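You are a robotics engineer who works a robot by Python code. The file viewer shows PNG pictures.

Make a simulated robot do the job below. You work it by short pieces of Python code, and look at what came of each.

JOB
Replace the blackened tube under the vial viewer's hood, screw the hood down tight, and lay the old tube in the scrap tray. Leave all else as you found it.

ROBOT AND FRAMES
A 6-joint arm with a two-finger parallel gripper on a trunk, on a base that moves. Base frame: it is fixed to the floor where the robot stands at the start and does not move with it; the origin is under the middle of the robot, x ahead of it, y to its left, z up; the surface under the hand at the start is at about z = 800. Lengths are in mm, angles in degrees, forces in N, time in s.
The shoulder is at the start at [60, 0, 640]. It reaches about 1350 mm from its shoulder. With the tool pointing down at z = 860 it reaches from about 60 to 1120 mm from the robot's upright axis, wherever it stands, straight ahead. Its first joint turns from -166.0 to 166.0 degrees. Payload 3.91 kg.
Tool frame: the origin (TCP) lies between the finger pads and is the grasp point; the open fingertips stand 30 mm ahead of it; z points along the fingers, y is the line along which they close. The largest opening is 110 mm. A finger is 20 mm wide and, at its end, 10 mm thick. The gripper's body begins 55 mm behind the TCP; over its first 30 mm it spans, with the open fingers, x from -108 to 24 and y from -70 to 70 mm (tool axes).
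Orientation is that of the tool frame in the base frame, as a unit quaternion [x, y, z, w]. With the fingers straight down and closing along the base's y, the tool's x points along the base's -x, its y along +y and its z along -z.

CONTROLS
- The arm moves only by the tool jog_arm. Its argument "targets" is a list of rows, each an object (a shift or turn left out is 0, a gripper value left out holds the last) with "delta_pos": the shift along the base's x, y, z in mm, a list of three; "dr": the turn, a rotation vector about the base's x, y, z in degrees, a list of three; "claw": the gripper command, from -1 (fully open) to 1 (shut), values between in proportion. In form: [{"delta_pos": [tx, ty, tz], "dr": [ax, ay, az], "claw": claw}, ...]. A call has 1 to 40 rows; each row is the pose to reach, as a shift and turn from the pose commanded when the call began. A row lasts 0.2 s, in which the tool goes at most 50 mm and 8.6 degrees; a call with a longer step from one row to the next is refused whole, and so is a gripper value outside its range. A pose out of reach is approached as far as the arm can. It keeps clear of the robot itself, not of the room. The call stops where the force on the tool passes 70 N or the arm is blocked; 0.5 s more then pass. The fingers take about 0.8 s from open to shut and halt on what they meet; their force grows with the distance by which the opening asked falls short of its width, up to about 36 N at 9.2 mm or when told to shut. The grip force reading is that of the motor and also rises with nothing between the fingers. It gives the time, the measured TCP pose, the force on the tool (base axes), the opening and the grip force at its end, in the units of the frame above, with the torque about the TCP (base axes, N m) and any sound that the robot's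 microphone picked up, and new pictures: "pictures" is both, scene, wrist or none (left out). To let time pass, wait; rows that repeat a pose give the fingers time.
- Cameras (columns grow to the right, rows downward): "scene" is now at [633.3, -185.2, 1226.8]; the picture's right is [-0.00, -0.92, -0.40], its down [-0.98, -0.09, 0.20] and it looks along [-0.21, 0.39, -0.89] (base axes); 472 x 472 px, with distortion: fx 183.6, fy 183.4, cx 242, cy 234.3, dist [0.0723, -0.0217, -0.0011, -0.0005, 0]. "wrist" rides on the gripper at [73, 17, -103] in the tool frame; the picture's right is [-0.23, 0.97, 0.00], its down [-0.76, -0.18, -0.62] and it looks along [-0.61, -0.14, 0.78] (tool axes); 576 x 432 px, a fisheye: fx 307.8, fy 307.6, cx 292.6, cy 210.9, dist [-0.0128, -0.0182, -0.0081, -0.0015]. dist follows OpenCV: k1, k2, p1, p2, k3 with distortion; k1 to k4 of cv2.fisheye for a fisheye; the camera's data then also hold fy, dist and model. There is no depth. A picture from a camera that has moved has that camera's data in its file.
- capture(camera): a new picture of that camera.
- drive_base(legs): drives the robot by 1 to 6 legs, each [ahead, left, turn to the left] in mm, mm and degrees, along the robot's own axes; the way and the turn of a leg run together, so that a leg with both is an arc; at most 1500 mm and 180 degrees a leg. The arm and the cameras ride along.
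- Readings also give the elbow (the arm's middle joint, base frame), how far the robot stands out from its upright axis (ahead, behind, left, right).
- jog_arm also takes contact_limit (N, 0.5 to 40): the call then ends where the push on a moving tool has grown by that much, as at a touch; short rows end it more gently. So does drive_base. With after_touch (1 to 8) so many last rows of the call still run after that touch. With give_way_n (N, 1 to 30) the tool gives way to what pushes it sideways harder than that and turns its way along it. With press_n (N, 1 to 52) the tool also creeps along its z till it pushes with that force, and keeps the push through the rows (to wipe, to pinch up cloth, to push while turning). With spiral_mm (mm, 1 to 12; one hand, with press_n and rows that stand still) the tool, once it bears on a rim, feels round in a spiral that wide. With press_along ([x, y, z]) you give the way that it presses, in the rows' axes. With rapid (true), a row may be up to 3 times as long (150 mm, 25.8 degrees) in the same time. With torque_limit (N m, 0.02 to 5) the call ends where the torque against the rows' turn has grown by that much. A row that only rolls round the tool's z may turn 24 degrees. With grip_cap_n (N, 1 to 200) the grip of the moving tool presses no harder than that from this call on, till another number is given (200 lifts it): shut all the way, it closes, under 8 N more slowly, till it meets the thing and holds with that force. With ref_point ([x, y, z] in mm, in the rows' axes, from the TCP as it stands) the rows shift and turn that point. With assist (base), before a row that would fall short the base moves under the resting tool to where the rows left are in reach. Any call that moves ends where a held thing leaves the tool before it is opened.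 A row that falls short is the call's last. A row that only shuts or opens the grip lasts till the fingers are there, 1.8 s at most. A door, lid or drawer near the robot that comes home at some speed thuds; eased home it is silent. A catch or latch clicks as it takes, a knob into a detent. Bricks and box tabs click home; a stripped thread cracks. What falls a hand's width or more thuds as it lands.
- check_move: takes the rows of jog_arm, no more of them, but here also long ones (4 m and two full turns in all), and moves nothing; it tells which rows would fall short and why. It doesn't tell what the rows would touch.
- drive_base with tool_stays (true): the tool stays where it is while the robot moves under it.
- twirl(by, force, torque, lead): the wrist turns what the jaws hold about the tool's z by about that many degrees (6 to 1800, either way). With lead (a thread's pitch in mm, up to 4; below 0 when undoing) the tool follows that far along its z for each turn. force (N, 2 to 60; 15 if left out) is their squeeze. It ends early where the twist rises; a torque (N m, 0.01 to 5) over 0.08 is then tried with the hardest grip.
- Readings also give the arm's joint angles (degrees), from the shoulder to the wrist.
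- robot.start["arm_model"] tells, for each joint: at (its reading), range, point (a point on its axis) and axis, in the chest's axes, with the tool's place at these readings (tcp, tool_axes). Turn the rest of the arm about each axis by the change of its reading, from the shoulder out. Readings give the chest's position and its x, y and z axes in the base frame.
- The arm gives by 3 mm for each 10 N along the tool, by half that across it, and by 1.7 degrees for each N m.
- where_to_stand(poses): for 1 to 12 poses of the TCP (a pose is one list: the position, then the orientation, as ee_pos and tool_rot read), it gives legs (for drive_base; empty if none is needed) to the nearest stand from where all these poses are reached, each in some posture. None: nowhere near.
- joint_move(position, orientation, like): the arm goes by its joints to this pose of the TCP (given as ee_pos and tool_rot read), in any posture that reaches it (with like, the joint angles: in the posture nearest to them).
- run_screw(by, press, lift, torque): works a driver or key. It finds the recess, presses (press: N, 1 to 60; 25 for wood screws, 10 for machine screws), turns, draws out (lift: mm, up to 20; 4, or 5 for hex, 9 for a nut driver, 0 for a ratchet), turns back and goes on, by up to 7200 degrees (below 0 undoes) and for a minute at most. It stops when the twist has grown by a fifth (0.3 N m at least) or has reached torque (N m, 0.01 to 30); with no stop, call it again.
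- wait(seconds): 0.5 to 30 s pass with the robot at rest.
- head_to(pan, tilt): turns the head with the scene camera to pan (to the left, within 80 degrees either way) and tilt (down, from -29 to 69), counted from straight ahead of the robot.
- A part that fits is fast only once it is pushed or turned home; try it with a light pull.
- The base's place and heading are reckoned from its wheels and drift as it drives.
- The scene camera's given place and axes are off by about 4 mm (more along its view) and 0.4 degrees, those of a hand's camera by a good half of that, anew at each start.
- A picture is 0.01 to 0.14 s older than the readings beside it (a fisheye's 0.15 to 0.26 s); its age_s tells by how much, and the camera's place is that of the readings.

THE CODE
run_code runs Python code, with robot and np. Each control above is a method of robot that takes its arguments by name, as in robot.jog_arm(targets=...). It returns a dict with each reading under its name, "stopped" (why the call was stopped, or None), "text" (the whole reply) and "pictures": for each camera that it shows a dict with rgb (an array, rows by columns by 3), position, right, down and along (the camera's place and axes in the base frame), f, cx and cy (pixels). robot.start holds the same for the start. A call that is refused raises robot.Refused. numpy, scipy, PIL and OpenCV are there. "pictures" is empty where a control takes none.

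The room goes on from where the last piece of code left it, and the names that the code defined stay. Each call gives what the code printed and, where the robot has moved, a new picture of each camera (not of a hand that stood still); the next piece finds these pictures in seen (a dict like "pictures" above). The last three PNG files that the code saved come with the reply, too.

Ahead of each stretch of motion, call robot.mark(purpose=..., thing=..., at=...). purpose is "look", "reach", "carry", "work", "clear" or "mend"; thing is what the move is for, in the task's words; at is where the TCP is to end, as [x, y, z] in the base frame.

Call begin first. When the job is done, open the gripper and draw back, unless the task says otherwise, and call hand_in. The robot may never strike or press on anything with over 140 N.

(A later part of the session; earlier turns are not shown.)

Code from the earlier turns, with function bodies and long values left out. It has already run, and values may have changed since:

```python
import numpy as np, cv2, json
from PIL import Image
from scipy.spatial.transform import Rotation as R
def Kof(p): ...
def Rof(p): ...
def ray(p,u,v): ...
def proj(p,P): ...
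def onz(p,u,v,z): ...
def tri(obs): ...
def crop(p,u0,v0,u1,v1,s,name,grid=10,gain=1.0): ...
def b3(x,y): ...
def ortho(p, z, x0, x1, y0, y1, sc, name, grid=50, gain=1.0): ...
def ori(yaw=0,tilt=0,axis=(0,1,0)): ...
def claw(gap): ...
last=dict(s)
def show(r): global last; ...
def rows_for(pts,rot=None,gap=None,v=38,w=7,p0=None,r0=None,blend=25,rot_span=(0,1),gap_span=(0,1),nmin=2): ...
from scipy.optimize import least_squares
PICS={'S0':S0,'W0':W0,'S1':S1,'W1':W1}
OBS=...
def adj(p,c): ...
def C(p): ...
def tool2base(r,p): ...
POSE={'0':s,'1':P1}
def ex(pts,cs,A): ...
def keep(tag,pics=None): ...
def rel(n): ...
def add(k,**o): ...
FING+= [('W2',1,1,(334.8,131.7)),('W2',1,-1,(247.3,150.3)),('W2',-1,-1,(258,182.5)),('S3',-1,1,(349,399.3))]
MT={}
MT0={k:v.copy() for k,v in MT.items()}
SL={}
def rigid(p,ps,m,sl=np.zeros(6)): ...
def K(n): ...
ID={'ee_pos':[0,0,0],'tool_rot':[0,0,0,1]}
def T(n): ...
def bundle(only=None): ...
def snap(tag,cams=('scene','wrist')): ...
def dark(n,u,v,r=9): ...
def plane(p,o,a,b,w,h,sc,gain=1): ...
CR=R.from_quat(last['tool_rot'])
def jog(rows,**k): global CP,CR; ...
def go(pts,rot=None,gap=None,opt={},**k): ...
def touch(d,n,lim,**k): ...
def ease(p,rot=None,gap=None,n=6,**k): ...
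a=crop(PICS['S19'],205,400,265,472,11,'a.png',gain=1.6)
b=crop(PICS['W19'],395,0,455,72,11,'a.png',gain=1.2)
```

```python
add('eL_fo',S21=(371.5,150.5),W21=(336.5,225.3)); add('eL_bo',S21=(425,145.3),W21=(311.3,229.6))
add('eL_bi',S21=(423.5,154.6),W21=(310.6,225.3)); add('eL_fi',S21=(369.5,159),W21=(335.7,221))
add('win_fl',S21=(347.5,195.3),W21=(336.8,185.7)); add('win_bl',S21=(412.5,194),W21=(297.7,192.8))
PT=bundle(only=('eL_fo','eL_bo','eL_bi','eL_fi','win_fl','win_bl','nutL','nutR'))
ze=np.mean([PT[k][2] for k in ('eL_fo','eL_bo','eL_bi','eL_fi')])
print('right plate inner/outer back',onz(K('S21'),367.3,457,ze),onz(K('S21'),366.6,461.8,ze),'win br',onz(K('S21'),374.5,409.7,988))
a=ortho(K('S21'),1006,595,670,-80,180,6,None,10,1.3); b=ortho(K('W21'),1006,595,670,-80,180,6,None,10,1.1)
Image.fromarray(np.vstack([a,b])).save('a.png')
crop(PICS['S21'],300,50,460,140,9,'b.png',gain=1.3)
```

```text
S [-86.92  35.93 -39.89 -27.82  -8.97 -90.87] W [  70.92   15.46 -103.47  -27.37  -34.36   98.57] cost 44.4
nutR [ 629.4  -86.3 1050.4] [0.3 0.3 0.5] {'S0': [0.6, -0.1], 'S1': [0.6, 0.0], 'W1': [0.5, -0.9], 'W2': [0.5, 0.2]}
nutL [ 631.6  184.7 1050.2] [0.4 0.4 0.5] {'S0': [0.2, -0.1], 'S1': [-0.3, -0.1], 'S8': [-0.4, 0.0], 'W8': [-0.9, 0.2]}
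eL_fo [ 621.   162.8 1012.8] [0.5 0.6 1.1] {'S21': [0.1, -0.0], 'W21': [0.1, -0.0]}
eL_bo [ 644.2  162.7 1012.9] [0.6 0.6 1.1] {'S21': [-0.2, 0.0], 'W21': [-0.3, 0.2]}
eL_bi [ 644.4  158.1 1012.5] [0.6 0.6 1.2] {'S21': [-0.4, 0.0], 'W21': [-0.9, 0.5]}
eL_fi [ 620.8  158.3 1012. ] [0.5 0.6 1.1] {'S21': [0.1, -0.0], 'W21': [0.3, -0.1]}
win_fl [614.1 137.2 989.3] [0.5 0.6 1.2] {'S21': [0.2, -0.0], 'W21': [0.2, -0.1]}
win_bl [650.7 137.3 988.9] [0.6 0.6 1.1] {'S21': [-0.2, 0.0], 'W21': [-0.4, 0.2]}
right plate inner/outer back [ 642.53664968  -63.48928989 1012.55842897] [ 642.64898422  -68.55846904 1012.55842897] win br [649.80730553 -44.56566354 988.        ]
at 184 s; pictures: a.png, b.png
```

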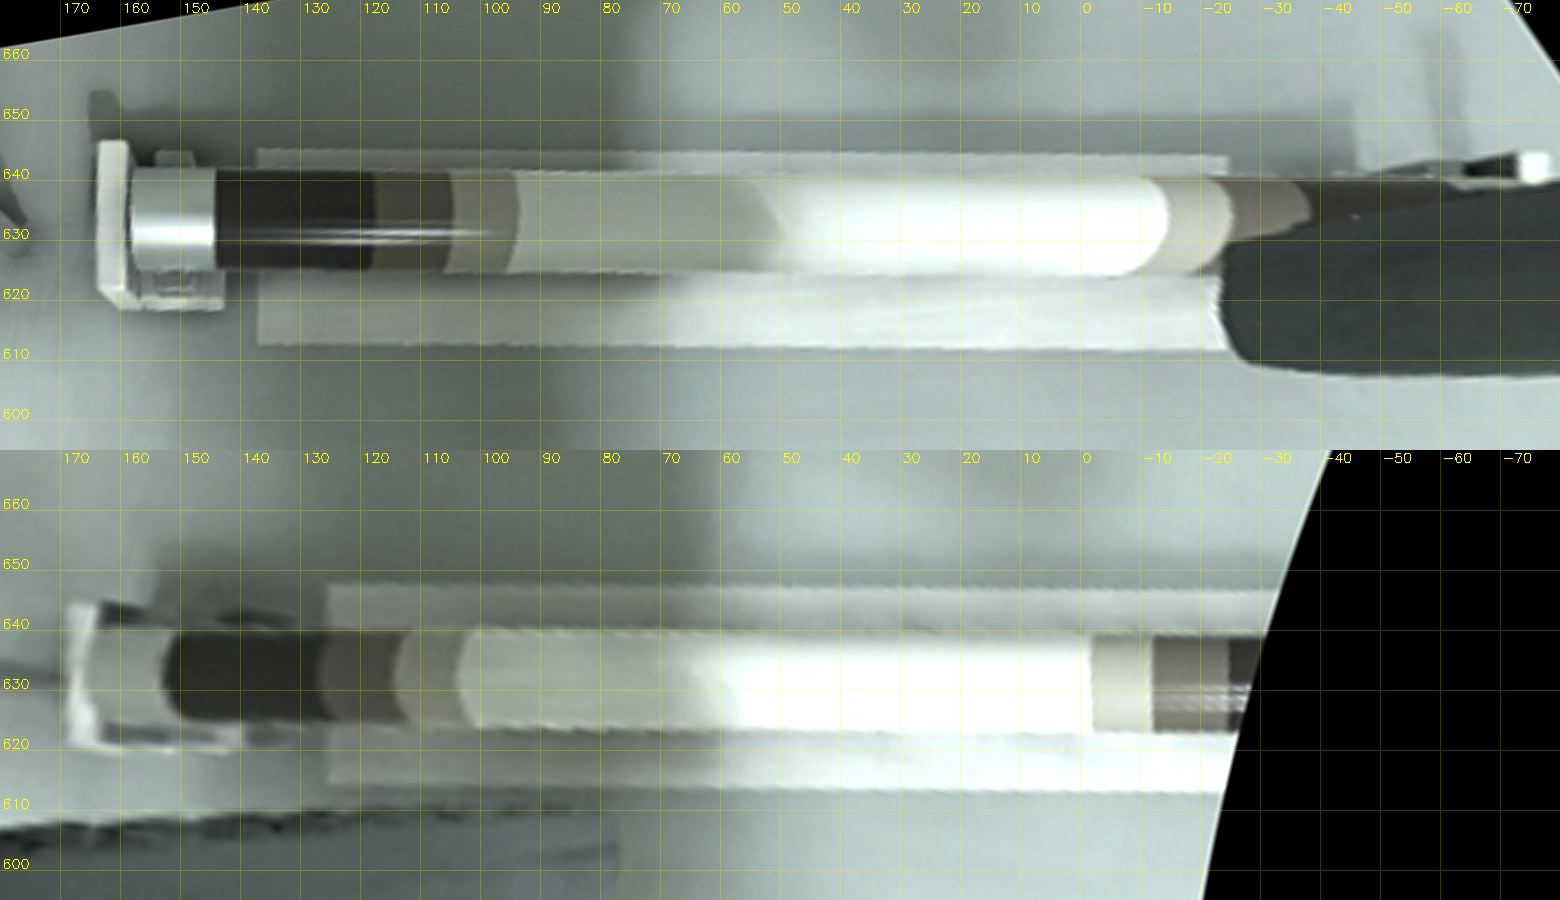

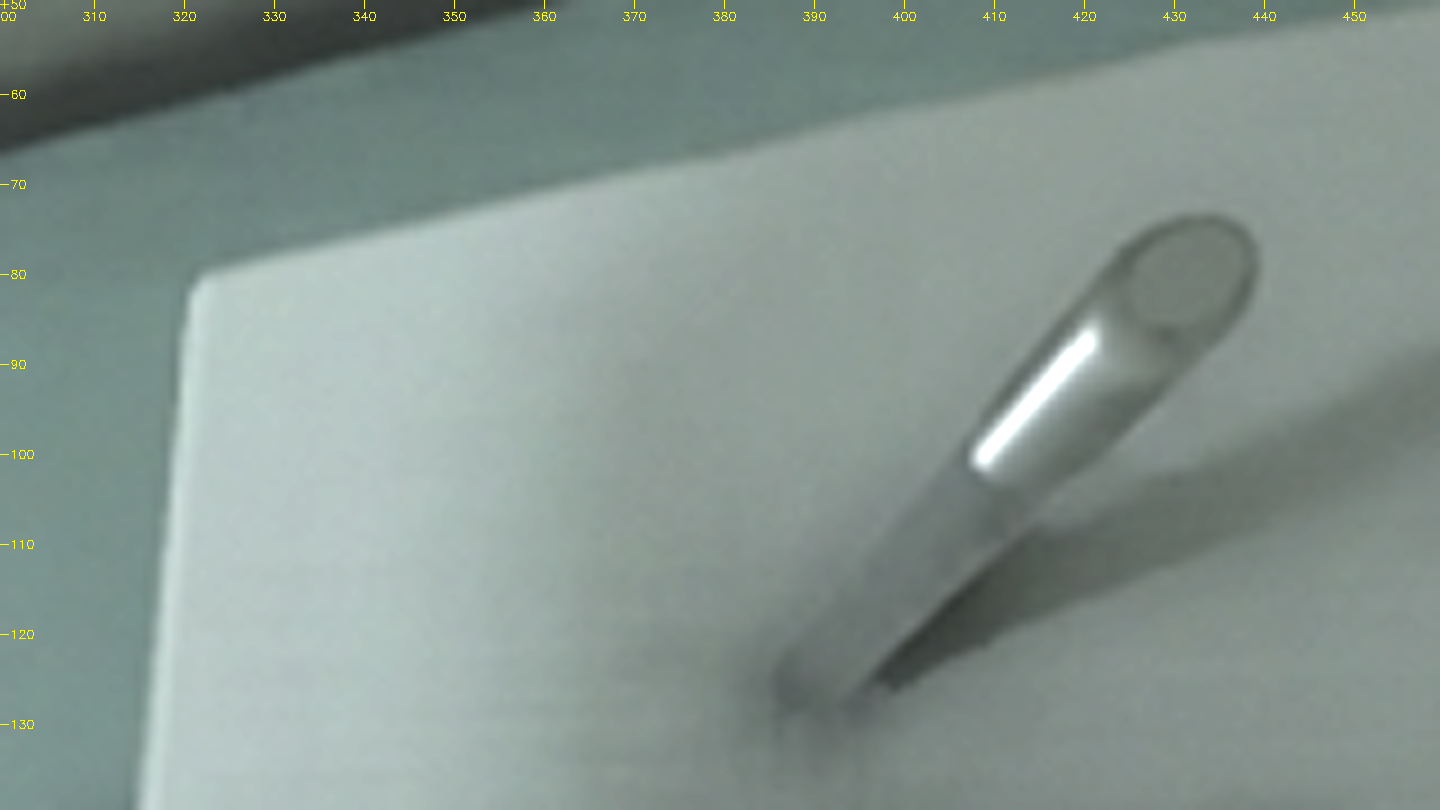

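```python
tags=[t for t in POSE if 'S'+t in PICS and 'W'+t in PICS]
DS=np.array([rel('S'+t)[0] for t in tags]); DW=np.array([rel('W'+t)[0] for t in tags])
mS,mW=DS.mean(0),DW.mean(0); print(mS,mW)
eS=np.array([R.from_quat(POSE[t]['tool_rot']).apply(d-mS) for t,d in zip(tags,DS)]); eW=np.array([R.from_quat(POSE[t]['tool_rot']).apply(d-mW) for t,d in zip(tags,DW)])
for t,a,b in zip(tags,eS,eW): print(t,a.round(1),b.round(1))
print(eS.std(0),eW.std(0),(eS-eW).std(0))
AS=np.array([rel('S'+t)[1] for t in tags]); AW=np.array([rel('W'+t)[1] for t in tags]); print(AS.std(0),AW.std(0))
```

```text
[-90.03086599  37.98036176 -43.38684432] [  73.35176077   16.35523182 -102.52772669]
0 [-0.4  0.7 -1.3] [ 1.5  0.4 -1.2]
1 [-0.5  0.6 -0.4] [ 0.7  0.3 -0.6]
2 [-0.2  0.6  0.4] [1.8 1.1 1.2]
3 [0.6 0.6 0.1] [ 1.7  0.1 -0.5]
4 [ 0.2 -0.1  0.7] [-0.3 -1.1  0.4]
5 [ 1.1 -1.3 -0.5] [ 1.6 -1.8  0.1]
6 [ 0.2  0.6 -0.4] [ 0.4  0.  -0. ]
8 [ 0.2 -0.5  0.7] [ 1.1 -0.1  0.4]
10 [ 0.1  0.2 -0.2] [ 0.9 -0.7 -0.7]
11 [0.4 0.3 0.8] [ 0.3 -0.2  0.7]
13 [0.3 1.2 1. ] [-0.2  0.8  1. ]
14 [-0.7 -1.1  0.5] [ 0.3 -1.5  0.5]
15 [-0.2 -0.2 -0. ] [0.3 0.1 0.7]
16 [-0.1 -0.3 -0. ] [0.3 0.1 0.6]
17 [-0.1  0.  -0.7] [-1.  0. -2.]
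18 [-0.5 -0.4 -0.1] [ 0.2 -1.2  0.7]
19 [1.  1.5 0.3] [ 0.6  1.5 -0.3]
20 [-0.2  0.2 -0.7] [-0.7  0.6 -0.4]
21 [-0.3  1.  -0.4] [ 1.6 -0.3 -0.7]
[0.48044058 0.70392983 0.58975008] [0.79918215 0.85013162 0.80551214] [0.87398746 0.52651114 0.54737033]
[0.06259367 0.07319895 0.07194251] [0.07975377 0.0909807  0.08349569]
at 184 s; pictures: none, as the robot has not moved
```

```python
def slack0(t):
    e=[R.from_quat(POSE[t]['tool_rot']).apply(rel(c+t)[0]-m) for c,m in (('S',mS),('W',mW)) if c+t in PICS]
    return np.r_[np.sum(e,0)/(len(e)+1),0,0,0]
def K(n): return rigid(PICS[n],POSE[n[1:]],MT[n[0]],SL[n[1:]] if n[1:] in SL else slack0(n[1:]))
def bundle(only=None):
    names=[k for k in OBS if len(OBS[k])>1]; tags=sorted({n[1:] for k in names for n in OBS[k]}); nt=len(tags); o=12+6*nt
    used=sorted({n for k in names for n in OBS[k]}); s0={t:slack0(t) for t in tags}
    x0=np.r_[MT['S'],MT['W'],np.concatenate([SL.get(t,s0[t]) for t in tags]),np.concatenate([tri([(K(n),*uv) for n,uv in OBS[k].items()])[0] for k in names])]
    idx={n:[i for i,k in enumerate(names) if n in OBS[k]] for n in used}; uvs={n:np.array([OBS[names[i]][n] for i in idx[n]]) for n in used}
    def res(x):
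        m={'S':x[:6],'W':x[6:12]}; sl={t:x[12+6*i:18+6*i] for i,t in enumerate(tags)}; pts=x[o:].reshape(-1,3)
        r=[(x[:6]-MT0['S'])/[3,3,4,.4,.4,.4],(x[6:12]-MT0['W'])/[2,2,2.5,.3,.3,.3]]+[(v-s0[t])/[.55,.55,.55,.08,.08,.08] for t,v in sl.items()]
        A={n:rigid(PICS[n],POSE[n[1:]],m[n[0]],sl[n[1:]]) for n in used}
        for n in used: r.append(((proj(A[n],pts[idx[n]])-uvs[n])/.5).ravel())
        for n,k,dz,uv in ABOVE: r.append((proj(A[n],pts[names.index(k)]+[0,0,dz])[0]-uv)/1.0)
        for n,sx,sy,uv in FING:
            g=POSE[n[1:]]['finger_gap']/2+(0.5 if n[1:]!='0' else 0)
            r.append((proj(rigid(PICS[n],ID,m[n[0]]),[9.8*sx,sy*g,30])[0]-uv)/1.5)
        return np.concatenate(r)
    so=least_squares(res,x0,loss='soft_l1',f_scale=2); x=so.x; MT['S']=x[:6]; MT['W']=x[6:12]
    for i,t in enumerate(tags): SL[t]=x[12+6*i:18+6*i]
    sd=np.sqrt(np.diag(np.linalg.inv(so.jac.T@so.jac)))
    print('S',x[:6].round(2),'W',x[6:12].round(2),'cost',round(so.cost,1)); out={}
    for i,k in enumerate(names):
        out[k]=x[o+3*i:o+3+3*i]
        if only is None or k in only: print(k,out[k].round(1),sd[o+3*i:o+3+3*i].round(1),{n:(proj(K(n),out[k])[0]-uv).round(1).tolist() for n,uv in OBS[k].items()})
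    return out
ABOVE=[('S21','nutL',-7.0,(431.5,79.8))]
add('plateFL',S21=(321,80.3))
PT=bundle(only=('eL_fo','eL_bo','eL_bi','eL_fi','win_fl','win_bl','nutL','nutR','plateFL','plateFR','plateBL','plateBR'))
for t in SL: print(t,SL[t].round(2))
def edges(p,z,y,xc,half=14,ny=10):
    xs=np.arange(xc-half,xc+half,.1); prof=0
    for yy in np.linspace(y-4,y+4,ny):
        uv=proj(p,np.c_[xs,np.full_like(xs,yy),np.full_like(xs,z)]).astype(np.float32)
        prof=prof+cv2.remap(p['rgb'].astype(np.float32).mean(2),uv[None,:,0],uv[None,:,1],cv2.INTER_CUBIC)[0]/ny
    g=np.abs(np.gradient(cv2.GaussianBlur(prof[None],(0,0),3)[0])); o=[]
    for c in (xc-8,xc+8):
        m=np.abs(xs-c)<2.5; o.append(xs[m][np.argmax(g[m])])
    return round(np.mean(o),2),round(o[1]-o[0],2)
for z in (1002,1004,1006):
    print(z,[ (y,edges(K('S21'),z,y,631.5),edges(K('W21'),z,y,631.5)) for y in (132,30,5)])
```

```text
S [-87.39  35.82 -40.11 -27.84  -8.95 -90.93] W [  71.02   15.18 -103.07  -27.48  -34.42   98.54] cost 39.4
nutR [ 630.1  -86.2 1050.2] [0.4 0.4 0.6] {'S0': [0.5, -0.0], 'S1': [0.5, 0.0], 'W1': [0.5, -0.4], 'W2': [0.4, 0.0]}
nutL [ 632.5  183.6 1050.5] [0.5 0.6 0.6] {'S0': [0.1, -0.2], 'S1': [-0.2, 0.1], 'S8': [-0.3, -0.1], 'W8': [-1.1, 0.4]}
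plateFR [ 586.  -120.4  987.9] [0.4 0.4 0.8] {'S0': [-0.1, -0.2], 'W0': [0.2, 0.2], 'W1': [0.7, 0.3], 'W2': [-0.6, -0.3], 'W3': [0.2, -0.1], 'S3': [-0.0, -0.1]}
plateBR [ 689.3 -121.6  987.8] [0.5 0.4 1. ] {'S0': [0.3, 0.0], 'W0': [0.3, -0.3], 'W1': [0.4, -0.2], 'W2': [0.3, 0.7], 'W3': [0.5, -0.3]}
plateBL [691.5 217.8 987.4] [0.6 0.7 0.9] {'S0': [-0.6, -0.2], 'S1': [0.5, -0.3], 'S8': [-0.0, 0.3]}
plateFL [588.9 218.7 987.8] [0.6 0.6 0.8] {'S8': [-0.2, 0.0], 'W8': [-0.4, -0.2], 'S0': [0.1, -0.3], 'S21': [0.2, -0.1]}
eL_fo [ 621.5  164.8 1012.3] [0.5 0.7 1.2] {'S21': [0.1, -0.0], 'W21': [0.1, -0.0]}
eL_bo [ 644.8  164.7 1012.4] [0.6 0.7 1.2] {'S21': [-0.2, 0.0], 'W21': [-0.4, 0.3]}
eL_bi [ 645.   160.1 1011.9] [0.6 0.7 1.3] {'S21': [-0.4, 0.0], 'W21': [-1.0, 0.5]}
eL_fi [ 621.3  160.3 1011.5] [0.5 0.7 1.2] {'S21': [0.2, -0.0], 'W21': [0.3, -0.1]}
win_fl [614.6 139.1 988.8] [0.5 0.7 1.3] {'S21': [0.2, -0.0], 'W21': [0.2, -0.1]}
win_bl [651.3 139.2 988.5] [0.6 0.7 1.3] {'S21': [-0.3, 0.0], 'W21': [-0.5, 0.3]}
0 [ 0.49  0.43 -1.41  0.03 -0.01 -0.05]
1 [ 0.24  0.55 -0.48 -0.03 -0.02  0.04]
2 [ 0.45  0.36  1.96 -0.03  0.02  0.04]
3 [ 0.39 -0.36 -0.75 -0.04  0.01 -0.02]
8 [ 0.74 -0.63  0.58 -0.    0.01  0.01]
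21 [ 0.31  1.39 -0.22  0.03 -0.   -0.  ]
1002 [(132, (np.float64(633.9), np.float64(16.0)), (np.float64(632.95), np.float64(15.1))), (30, (np.float64(633.4), np.float64(15.8)), (np.float64(631.2), np.float64(14.4))), (5, (np.float64(633.25), np.float64(15.7)), (np.float64(631.05), np.float64(14.7)))]
1004 [(132, (np.float64(633.9), np.float64(16.0)), (np.float64(632.85), np.float64(14.9))), (30, (np.float64(632.95), np.float64(15.5)), (np.float64(631.05), np.float64(14.3))), (5, (np.float64(632.8), np.float64(15.4)), (np.float64(630.95), np.float64(14.5)))]
1006 [(132, (np.float64(633.85), np.float64(16.1)), (np.float64(632.65), np.float64(14.5))), (30, (np.float64(632.5), np.float64(15.4)), (np.float64(631.0), np.float64(14.2))), (5, (np.float64(632.4), np.float64(15.2)), (np.float64(630.75), np.float64(14.3)))]
at 184 s; pictures: none, as the robot has not moved
```

```python
r=ease([630.6,48.3,1023],ori(89.5),gap=34,n=10)
snap('22')
a=ortho(K('S22'),1004,595,670,-80,180,6,None,10,1.3); b=ortho(K('W22'),1004,595,670,-80,180,6,None,10,1.1)
Image.fromarray(np.vstack([a,b])).save('a.png')
```

```text
t 186.7 pos [633.3, 49.7, 1021.5] yaw,ry,rx [89.5  0.1  0.1] F [0.7, -0.8, -0.5] T [-0.02, 0.0, -0.01] gap 34.1 grip 0.1 stop None
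   > joints allow a turn about the tool's z of: [250.0, -80.0]
   cmd [ 630.6   48.3 1023. ] err [ 2.7  1.4 -1.5] [0.08 0.08 0.01]
at 187 s; pictures: scene, wrist, a.png
```

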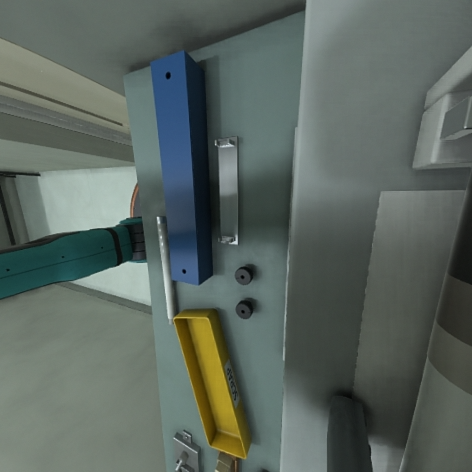

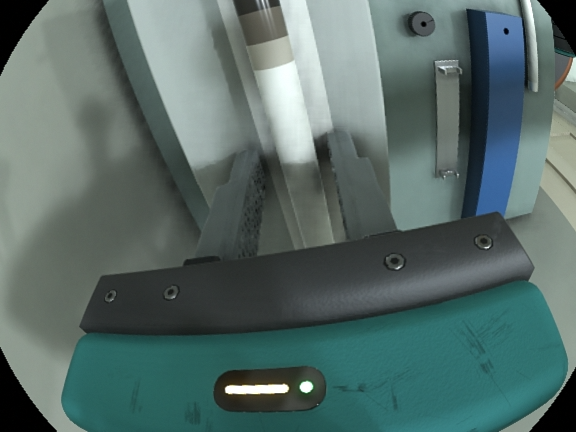

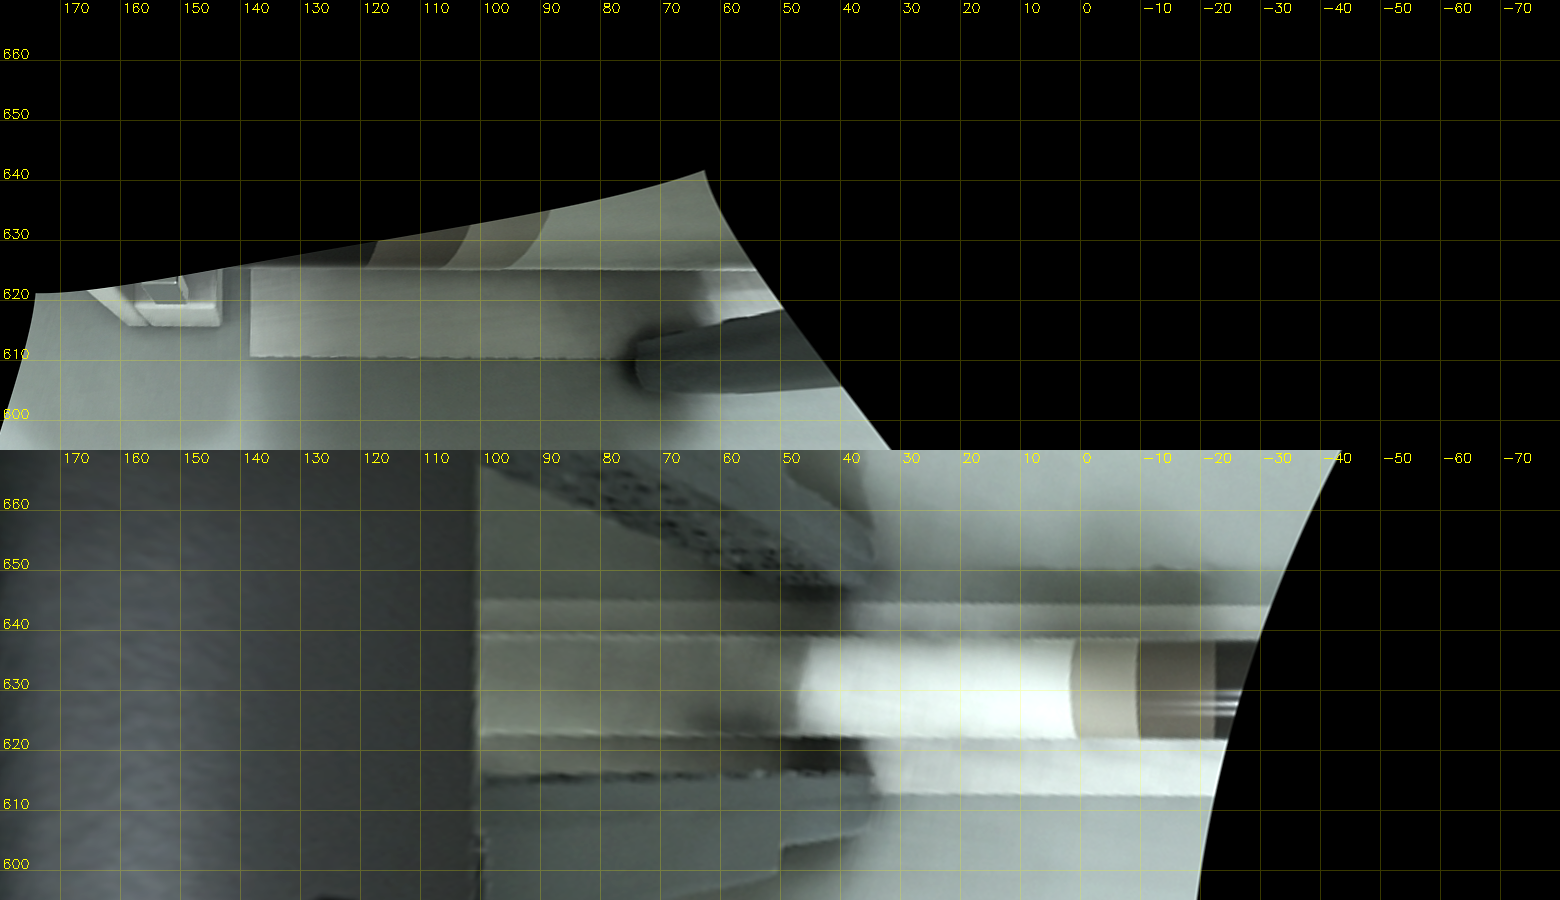

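```python
r=jog([{'delta_pos':[-1.2,-.4,.8],'claw':claw(28)},{'delta_pos':[-2,-.7,1.5],'claw':claw(24)},{'delta_pos':[-2,-.7,1.5],'claw':1}],grip_cap_n=22)
snap('23'); OLD_GRIP=dict(last)
for z in (1004,1008): print([edges(K('W23'),z,y,631) for y in (10,-15,80)])
```

```text
t 188.1 pos [631.6, 48.5, 1023.8] yaw,ry,rx [89.5  0.1  0.1] F [0.0, -0.5, 0.5] T [0.0, -0.02, -0.02] gap 14.7 grip 21.2 stop None
   > joints allow a turn about the tool's z of: [250.0, -80.0]
   cmd [ 628.6   47.6 1024.5] err [ 3.   0.9 -0.7] [0.08 0.08 0.01]
[(np.float64(631.5), np.float64(16.8)), (np.float64(631.1), np.float64(16.6)), (np.float64(631.45), np.float64(18.3))]
[(np.float64(630.95), np.float64(16.3)), (np.float64(630.6), np.float64(16.0)), (np.float64(630.55), np.float64(18.5))]
at 188 s; pictures: scene, wrist
```

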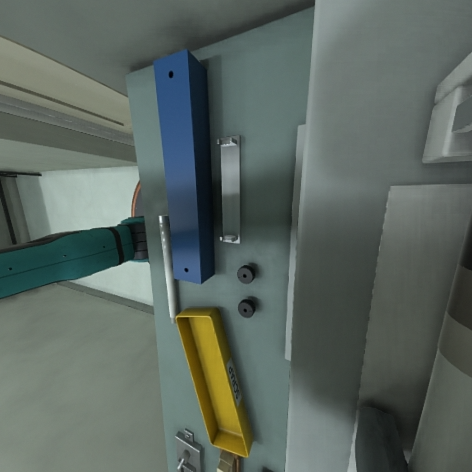

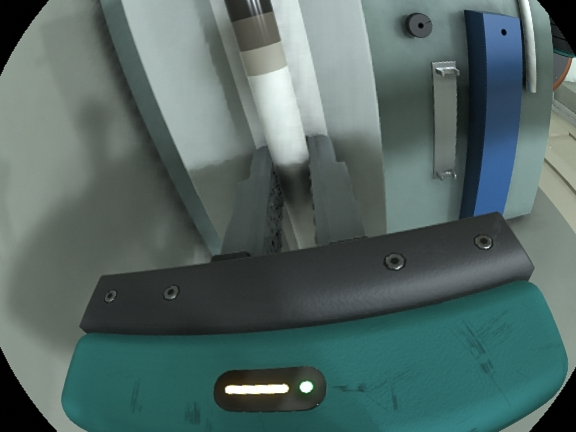

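```python
CP=np.array([631.2,48.7,1023.8])
robot.mark(purpose='work',thing="blackened tube",at=[631.5,48.5,1044])
r=touch([0,0,20],14,16)
snap('24')
```

```text
t 191.3 pos [629.4, 48.3, 1045.3] yaw,ry,rx [89.5  0.1  0.1] F [-0.6, -0.4, 0.3] T [-0.03, 0.06, 0.0] gap 14.7 grip 21.1 stop None
   > joints allow a turn about the tool's z of: [250.0, -80.0]
   > heard: pop
   cmd [ 631.2   48.7 1043.8] err [-1.8 -0.4  1.5] [0.08 0.08 0.01]
at 191 s; pictures: scene, wrist
```

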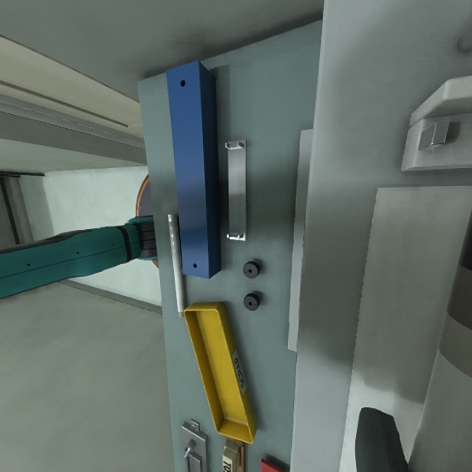

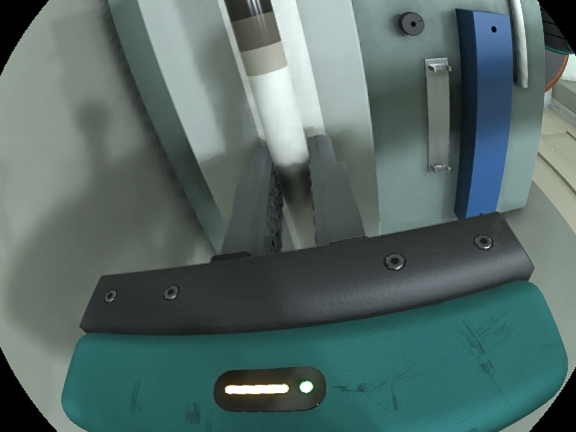

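```python
ims=[ortho(K(n),828,310,520,-370,-40,2.3,None,20,1.2) for n in ('S0','S3','S15','S24')]
Image.fromarray(np.vstack([np.hstack(ims[:2]),np.hstack(ims[2:])])).save('a.png')
ims=[ortho(K(n),808,300,350,-130,120,6,None,10,1.4) for n in ('S23','S11','S3','W23')]
Image.fromarray(np.vstack(ims)).save('b.png')
crop(PICS['S24'],385,60,472,200,9,'c.png',gain=1.7)
```

```text
at 191 s; pictures: a.png, b.png, c.png
```

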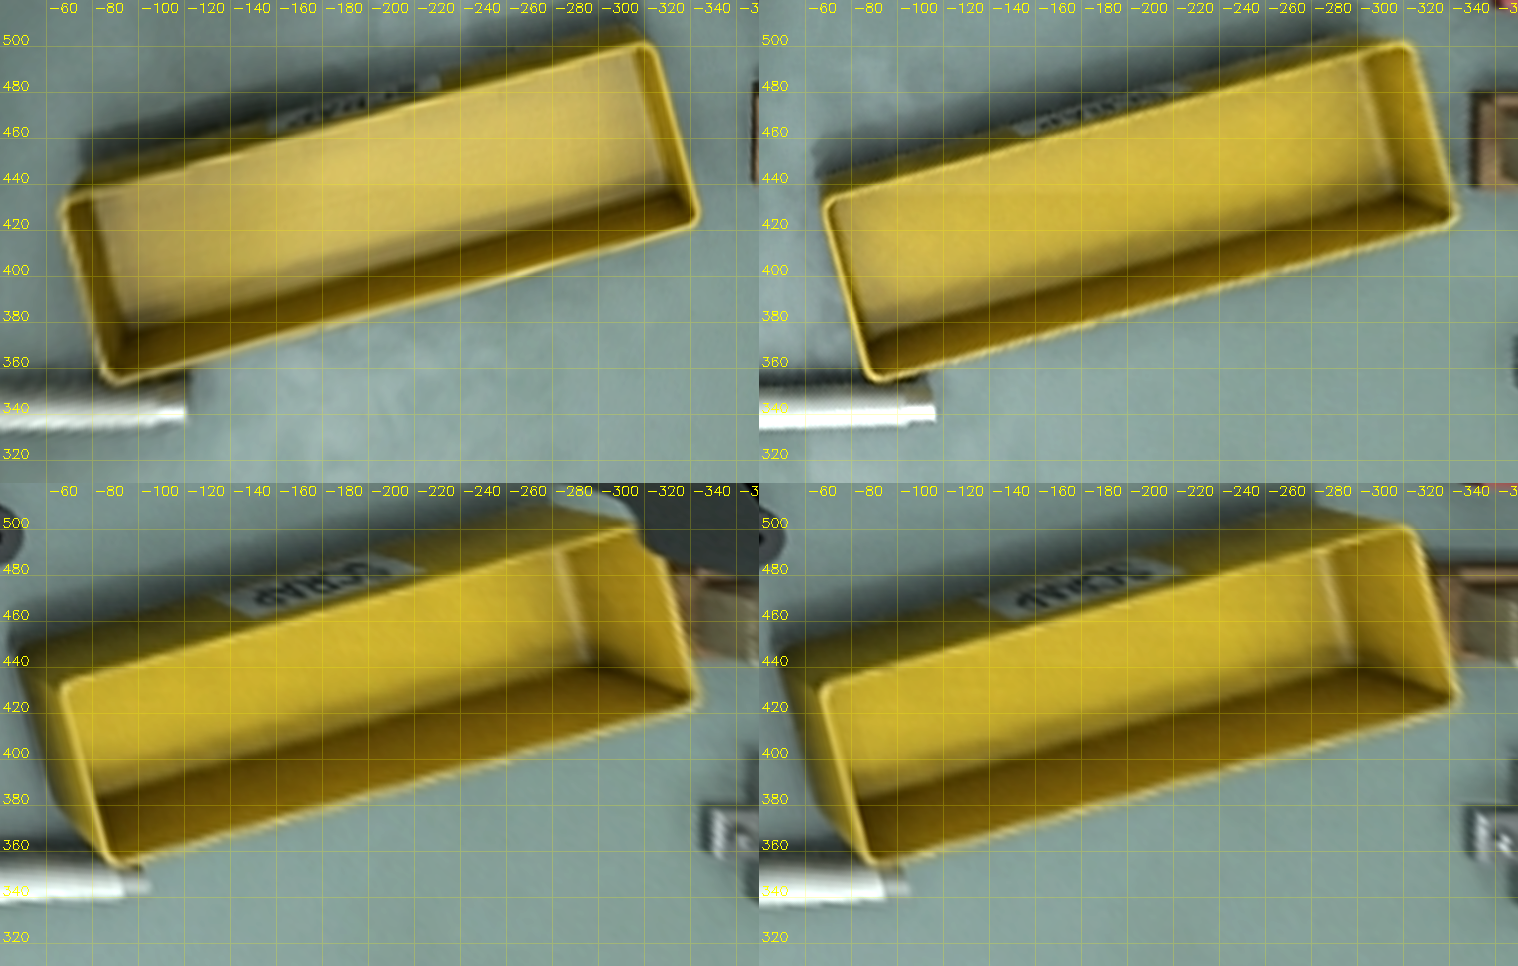

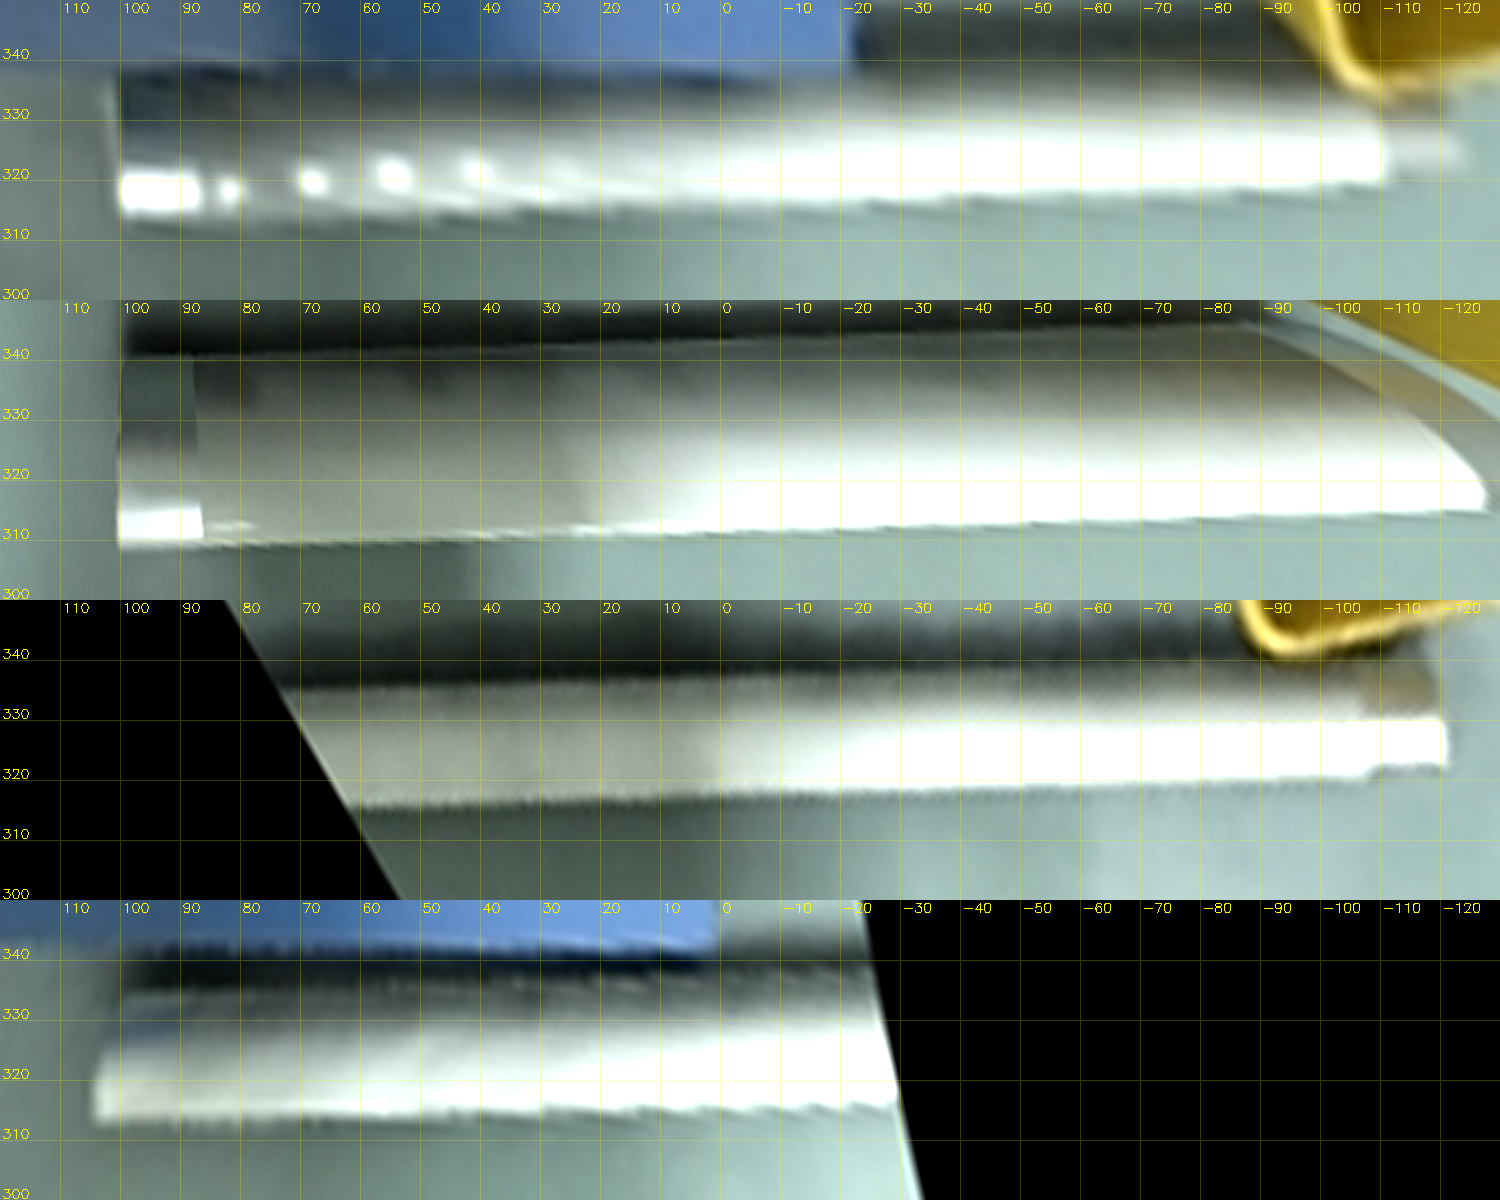

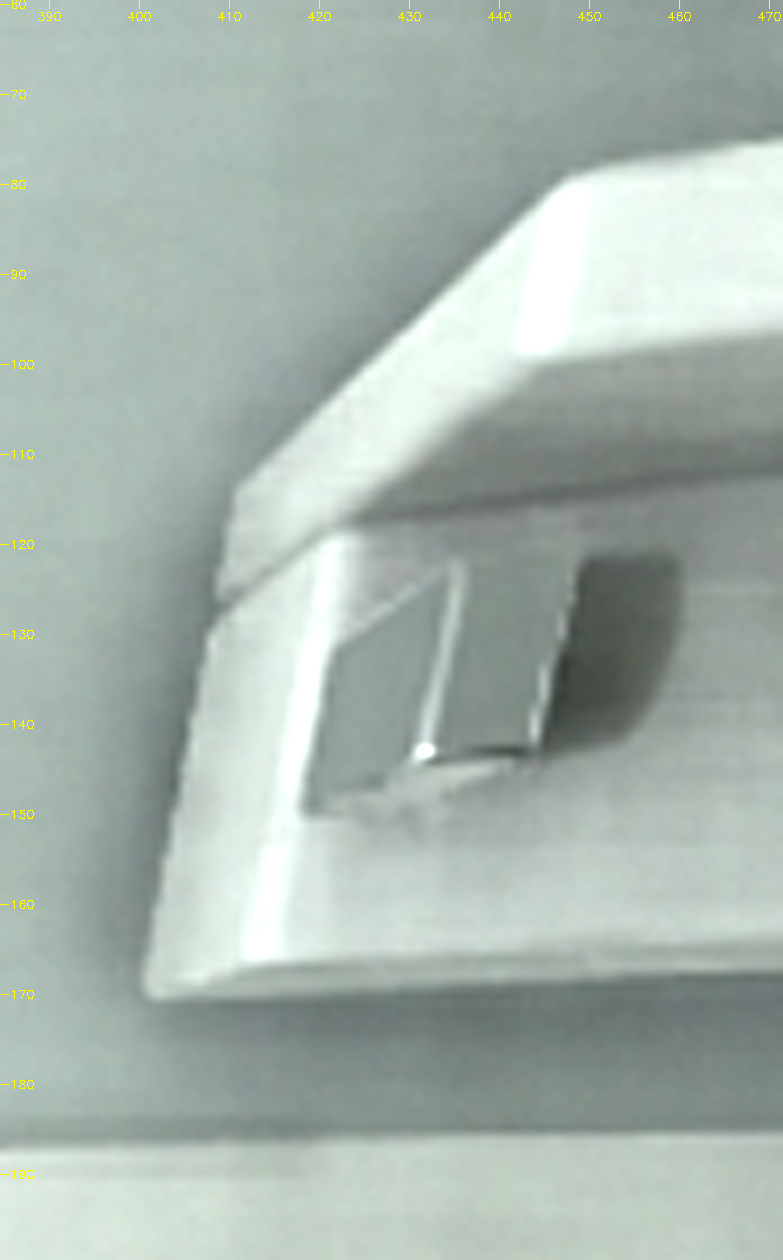

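```python
def touch(d,n,lim,**k):
    global CP,CR
    d=np.array(d,float); c0=CP.copy(); r0=CR
    r=jog([{'delta_pos':(d*(i+1)/n).round(2).tolist()} for i in range(n)],contact_limit=lim,**k)
    if r['stopped']:
        u=d/np.linalg.norm(d); CP=c0+u*((np.array(r['ee_pos'])-c0)@u); CR=r0
    return r
robot.mark(purpose='carry',thing="old tube to the scrap tray",at=[428,-205,833])
r=go([[629,48.5,1068],[520,40,1068],[428.3,-205.2,960],[428.3,-205.2,843]],ori(105),blend=70,rot_span=(.25,.75))
r=touch([0,0,-14],10,2.5)
snap('25')
```

```text
t 194.9 pos [427.3, -205.3, 841.4] yaw,ry,rx [105.    0.    0.2] F [0.1, 0.1, 0.1] T [0.02, 0.0, -0.04] gap 14.7 grip 21.5 stop None
   > joints allow a turn about the tool's z of: [300.0, -30.0]
   cmd [ 428.3 -205.2  843. ] err [-1.  -0.1 -1.6] [ 0.16  0.02 -0.05]
t 197.2 pos [427.4, -205.5, 834.2] yaw,ry,rx [105.    0.    0.2] F [-0.1, 0.6, 0.4] T [0.02, 0.04, -0.02] gap 14.7 grip 21.3 stop stopped in row 9: the force on the tool changed by as much as was asked; the commanded pose now lies on the row's line, as far along as the tool got
   > joints allow a turn about the tool's z of: [300.0, -30.0]
   > stopped in row 9: the force on the tool changed by as much as was asked; the commanded pose now lies on the row's line, as far along as the tool got
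   cmd [ 427.4 -205.5  834.2] err [0. 0. 0.] [0. 0. 0.]
at 197 s; pictures: scene, wrist
```

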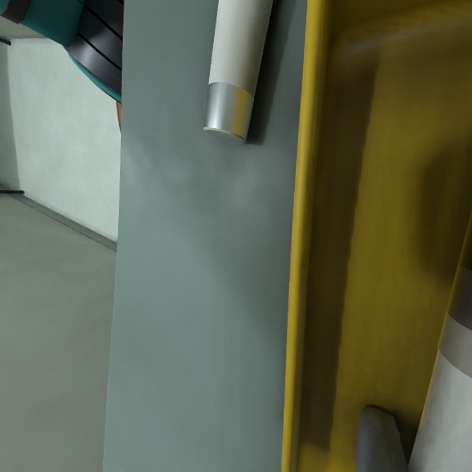

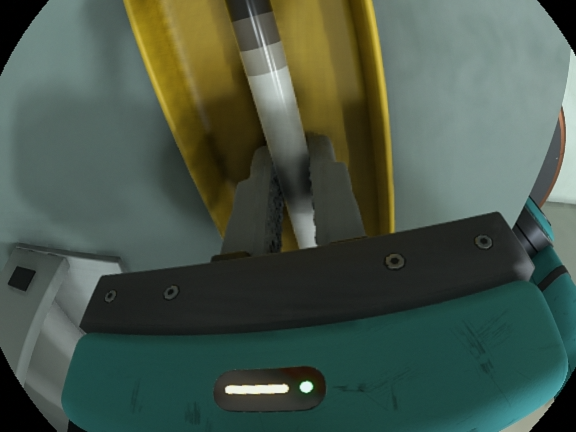

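```python
robot.mark(purpose='clear',thing="old tube in the scrap tray",at=[427.4,-205.5,880])
r=jog([{'claw':claw(19)},{'claw':claw(24)},{'claw':claw(32),'delta_pos':[0,0,1]}])
robot.mark(purpose='reach',thing="new tube",at=[327.5,-9.7,832])
r=go([[427.4,-205.5,905],[327.5,-9.7,910],[327.5,-9.7,880]],ori(91.65),blend=45,rot_span=(.2,.85),v=32)
snap('26')
ims=[ortho(K(n),808,300,350,-130,120,6,None,10,1.4) for n in ('S25','S26','W26','S19','W19')]
Image.fromarray(np.vstack(ims)).save('a.png')
crop(PICS['W25'],0,240,70,320,10,'b.png',gain=2)
```

```text
t 198.2 pos [426.0, -205.0, 835.7] yaw,ry,rx [1.05e+02 1.00e-01 2.00e-01] F [0.0, 1.0, 0.0] T [-0.05, 0.02, -0.02] gap 32.0 grip 0.1 stop None
   > joints allow a turn about the tool's z of: [300.0, -30.0]
   cmd [ 428.3 -205.2  835.2] err [-2.3  0.2  0.5] [ 0.23  0.11 -0.05]
t 201.7 pos [326.8, -10.0, 878.9] yaw,ry,rx [91.8  0.   0.3] F [0.2, 0.4, 0.5] T [-0.01, 0.03, -0.02] gap 32.0 grip 0.1 stop None
   > joints allow a turn about the tool's z of: [260.0, -70.0]
   cmd [327.5  -9.7 880. ] err [-0.7 -0.3 -1.1] [0.32 0.   0.13]
at 202 s; pictures: scene, wrist, a.png, b.png
```

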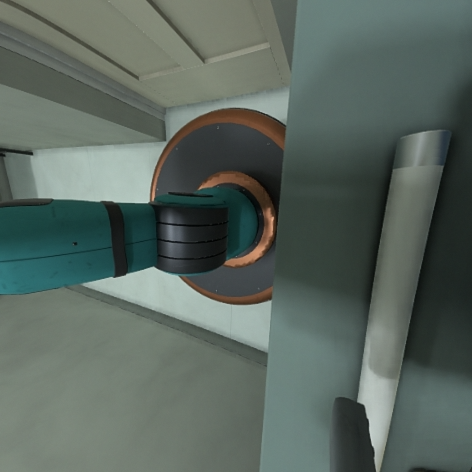

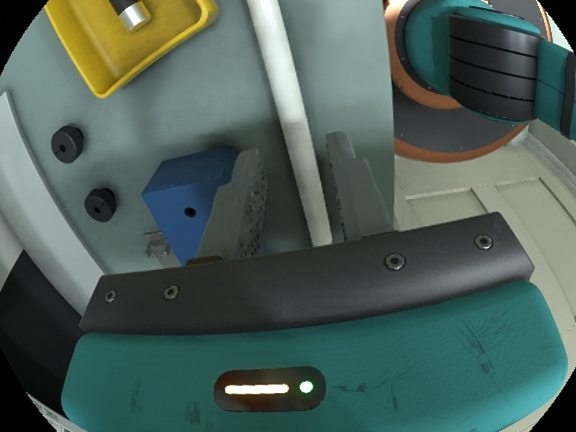

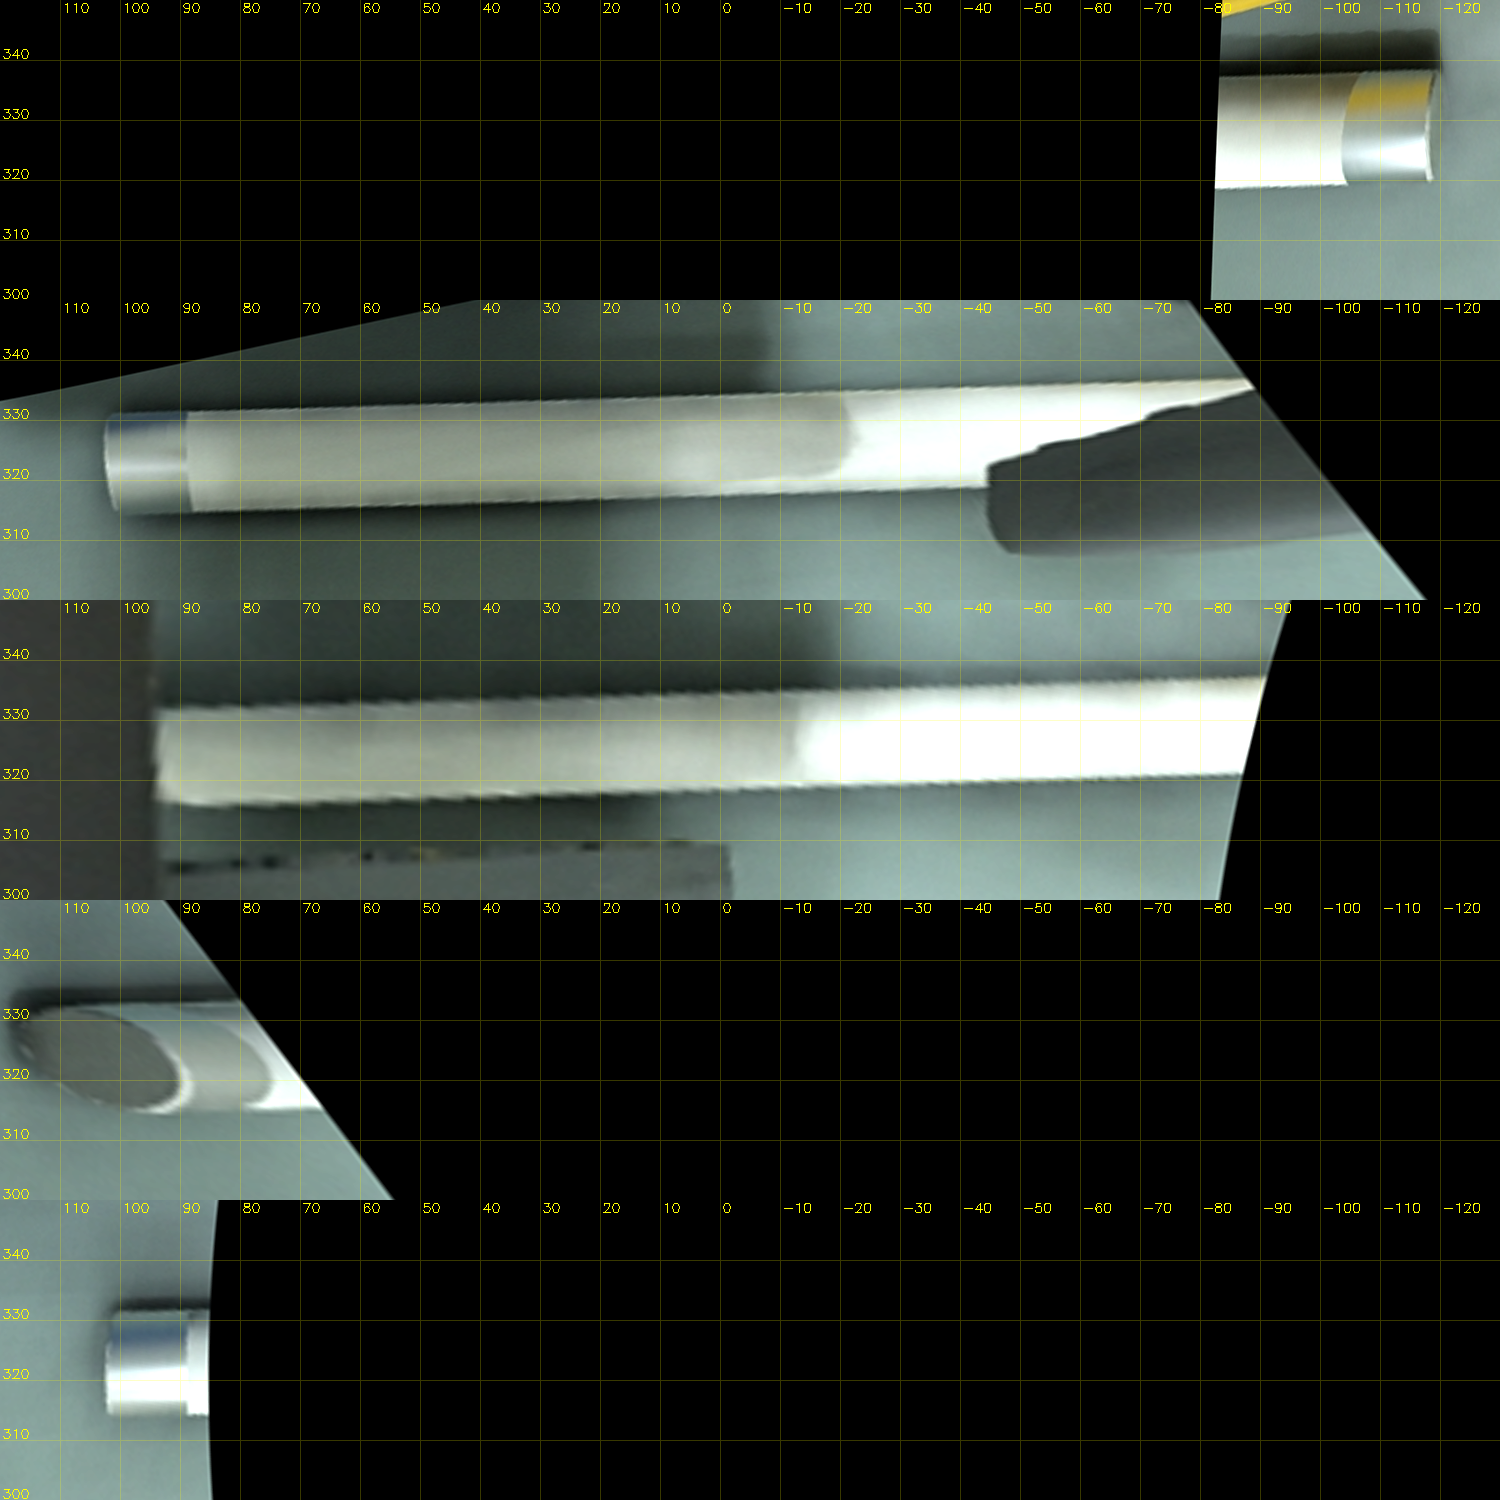

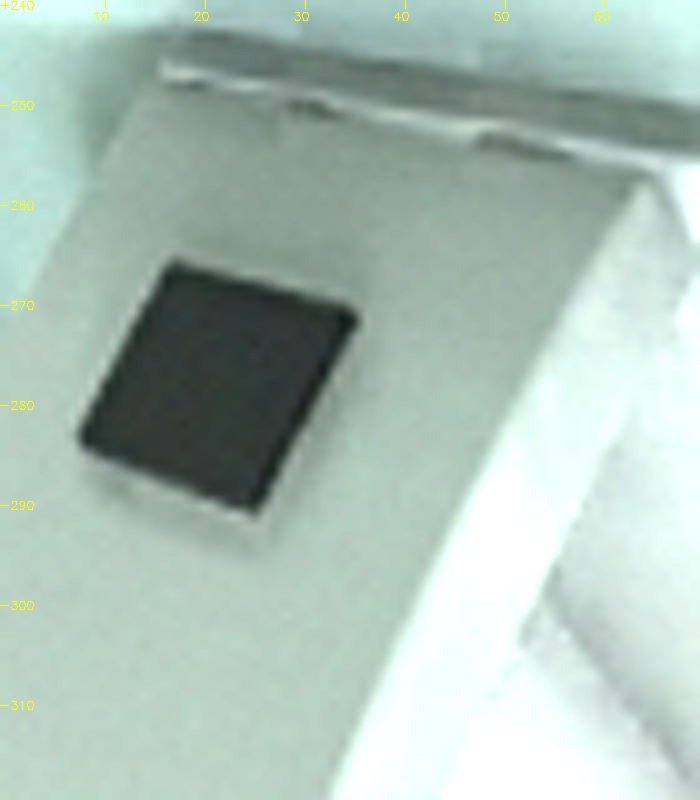

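```python
r=ease([327.0,-8.4,833],R.from_rotvec(np.radians([-.25,0,0]))*ori(91.6),n=7)
e=np.array(r['ee_pos'])-[326.6,-8.6,832.5]; print(e)
if abs(e[0])<3 and abs(e[2])<2.2:
    r=jog([{'claw':1}],grip_cap_n=22)
snap('27'); NEW_GRIP=dict(last)
```

```text
t 203.5 pos [325.7, -10.2, 831.3] yaw,ry,rx [91.8  0.   0.3] F [0.0, -0.3, 0.8] T [-0.01, 0.02, -0.03] gap 32.0 grip 0.0 stop None
   > joints allow a turn about the tool's z of: [260.0, -70.0]
   cmd [327.   -8.4 833. ] err [-1.3 -1.8 -1.7] [0.57 0.   0.18]
[-0.9 -1.6 -1.2]
t 205.3 pos [326.0, -10.2, 831.7] yaw,ry,rx [91.6  0.   0.2] F [0.4, 0.1, -0.3] T [0.03, -0.02, -0.02] gap 14.7 grip 21.4 stop None
   > mean force: [-0.28, -0.18, 0.01]
   > joints allow a turn about the tool's z of: [260.0, -70.0]
   cmd [327.   -8.4 833. ] err [-1.  -1.8 -1.3] [0.41 0.   0.02]
at 205 s; pictures: scene, wrist
```

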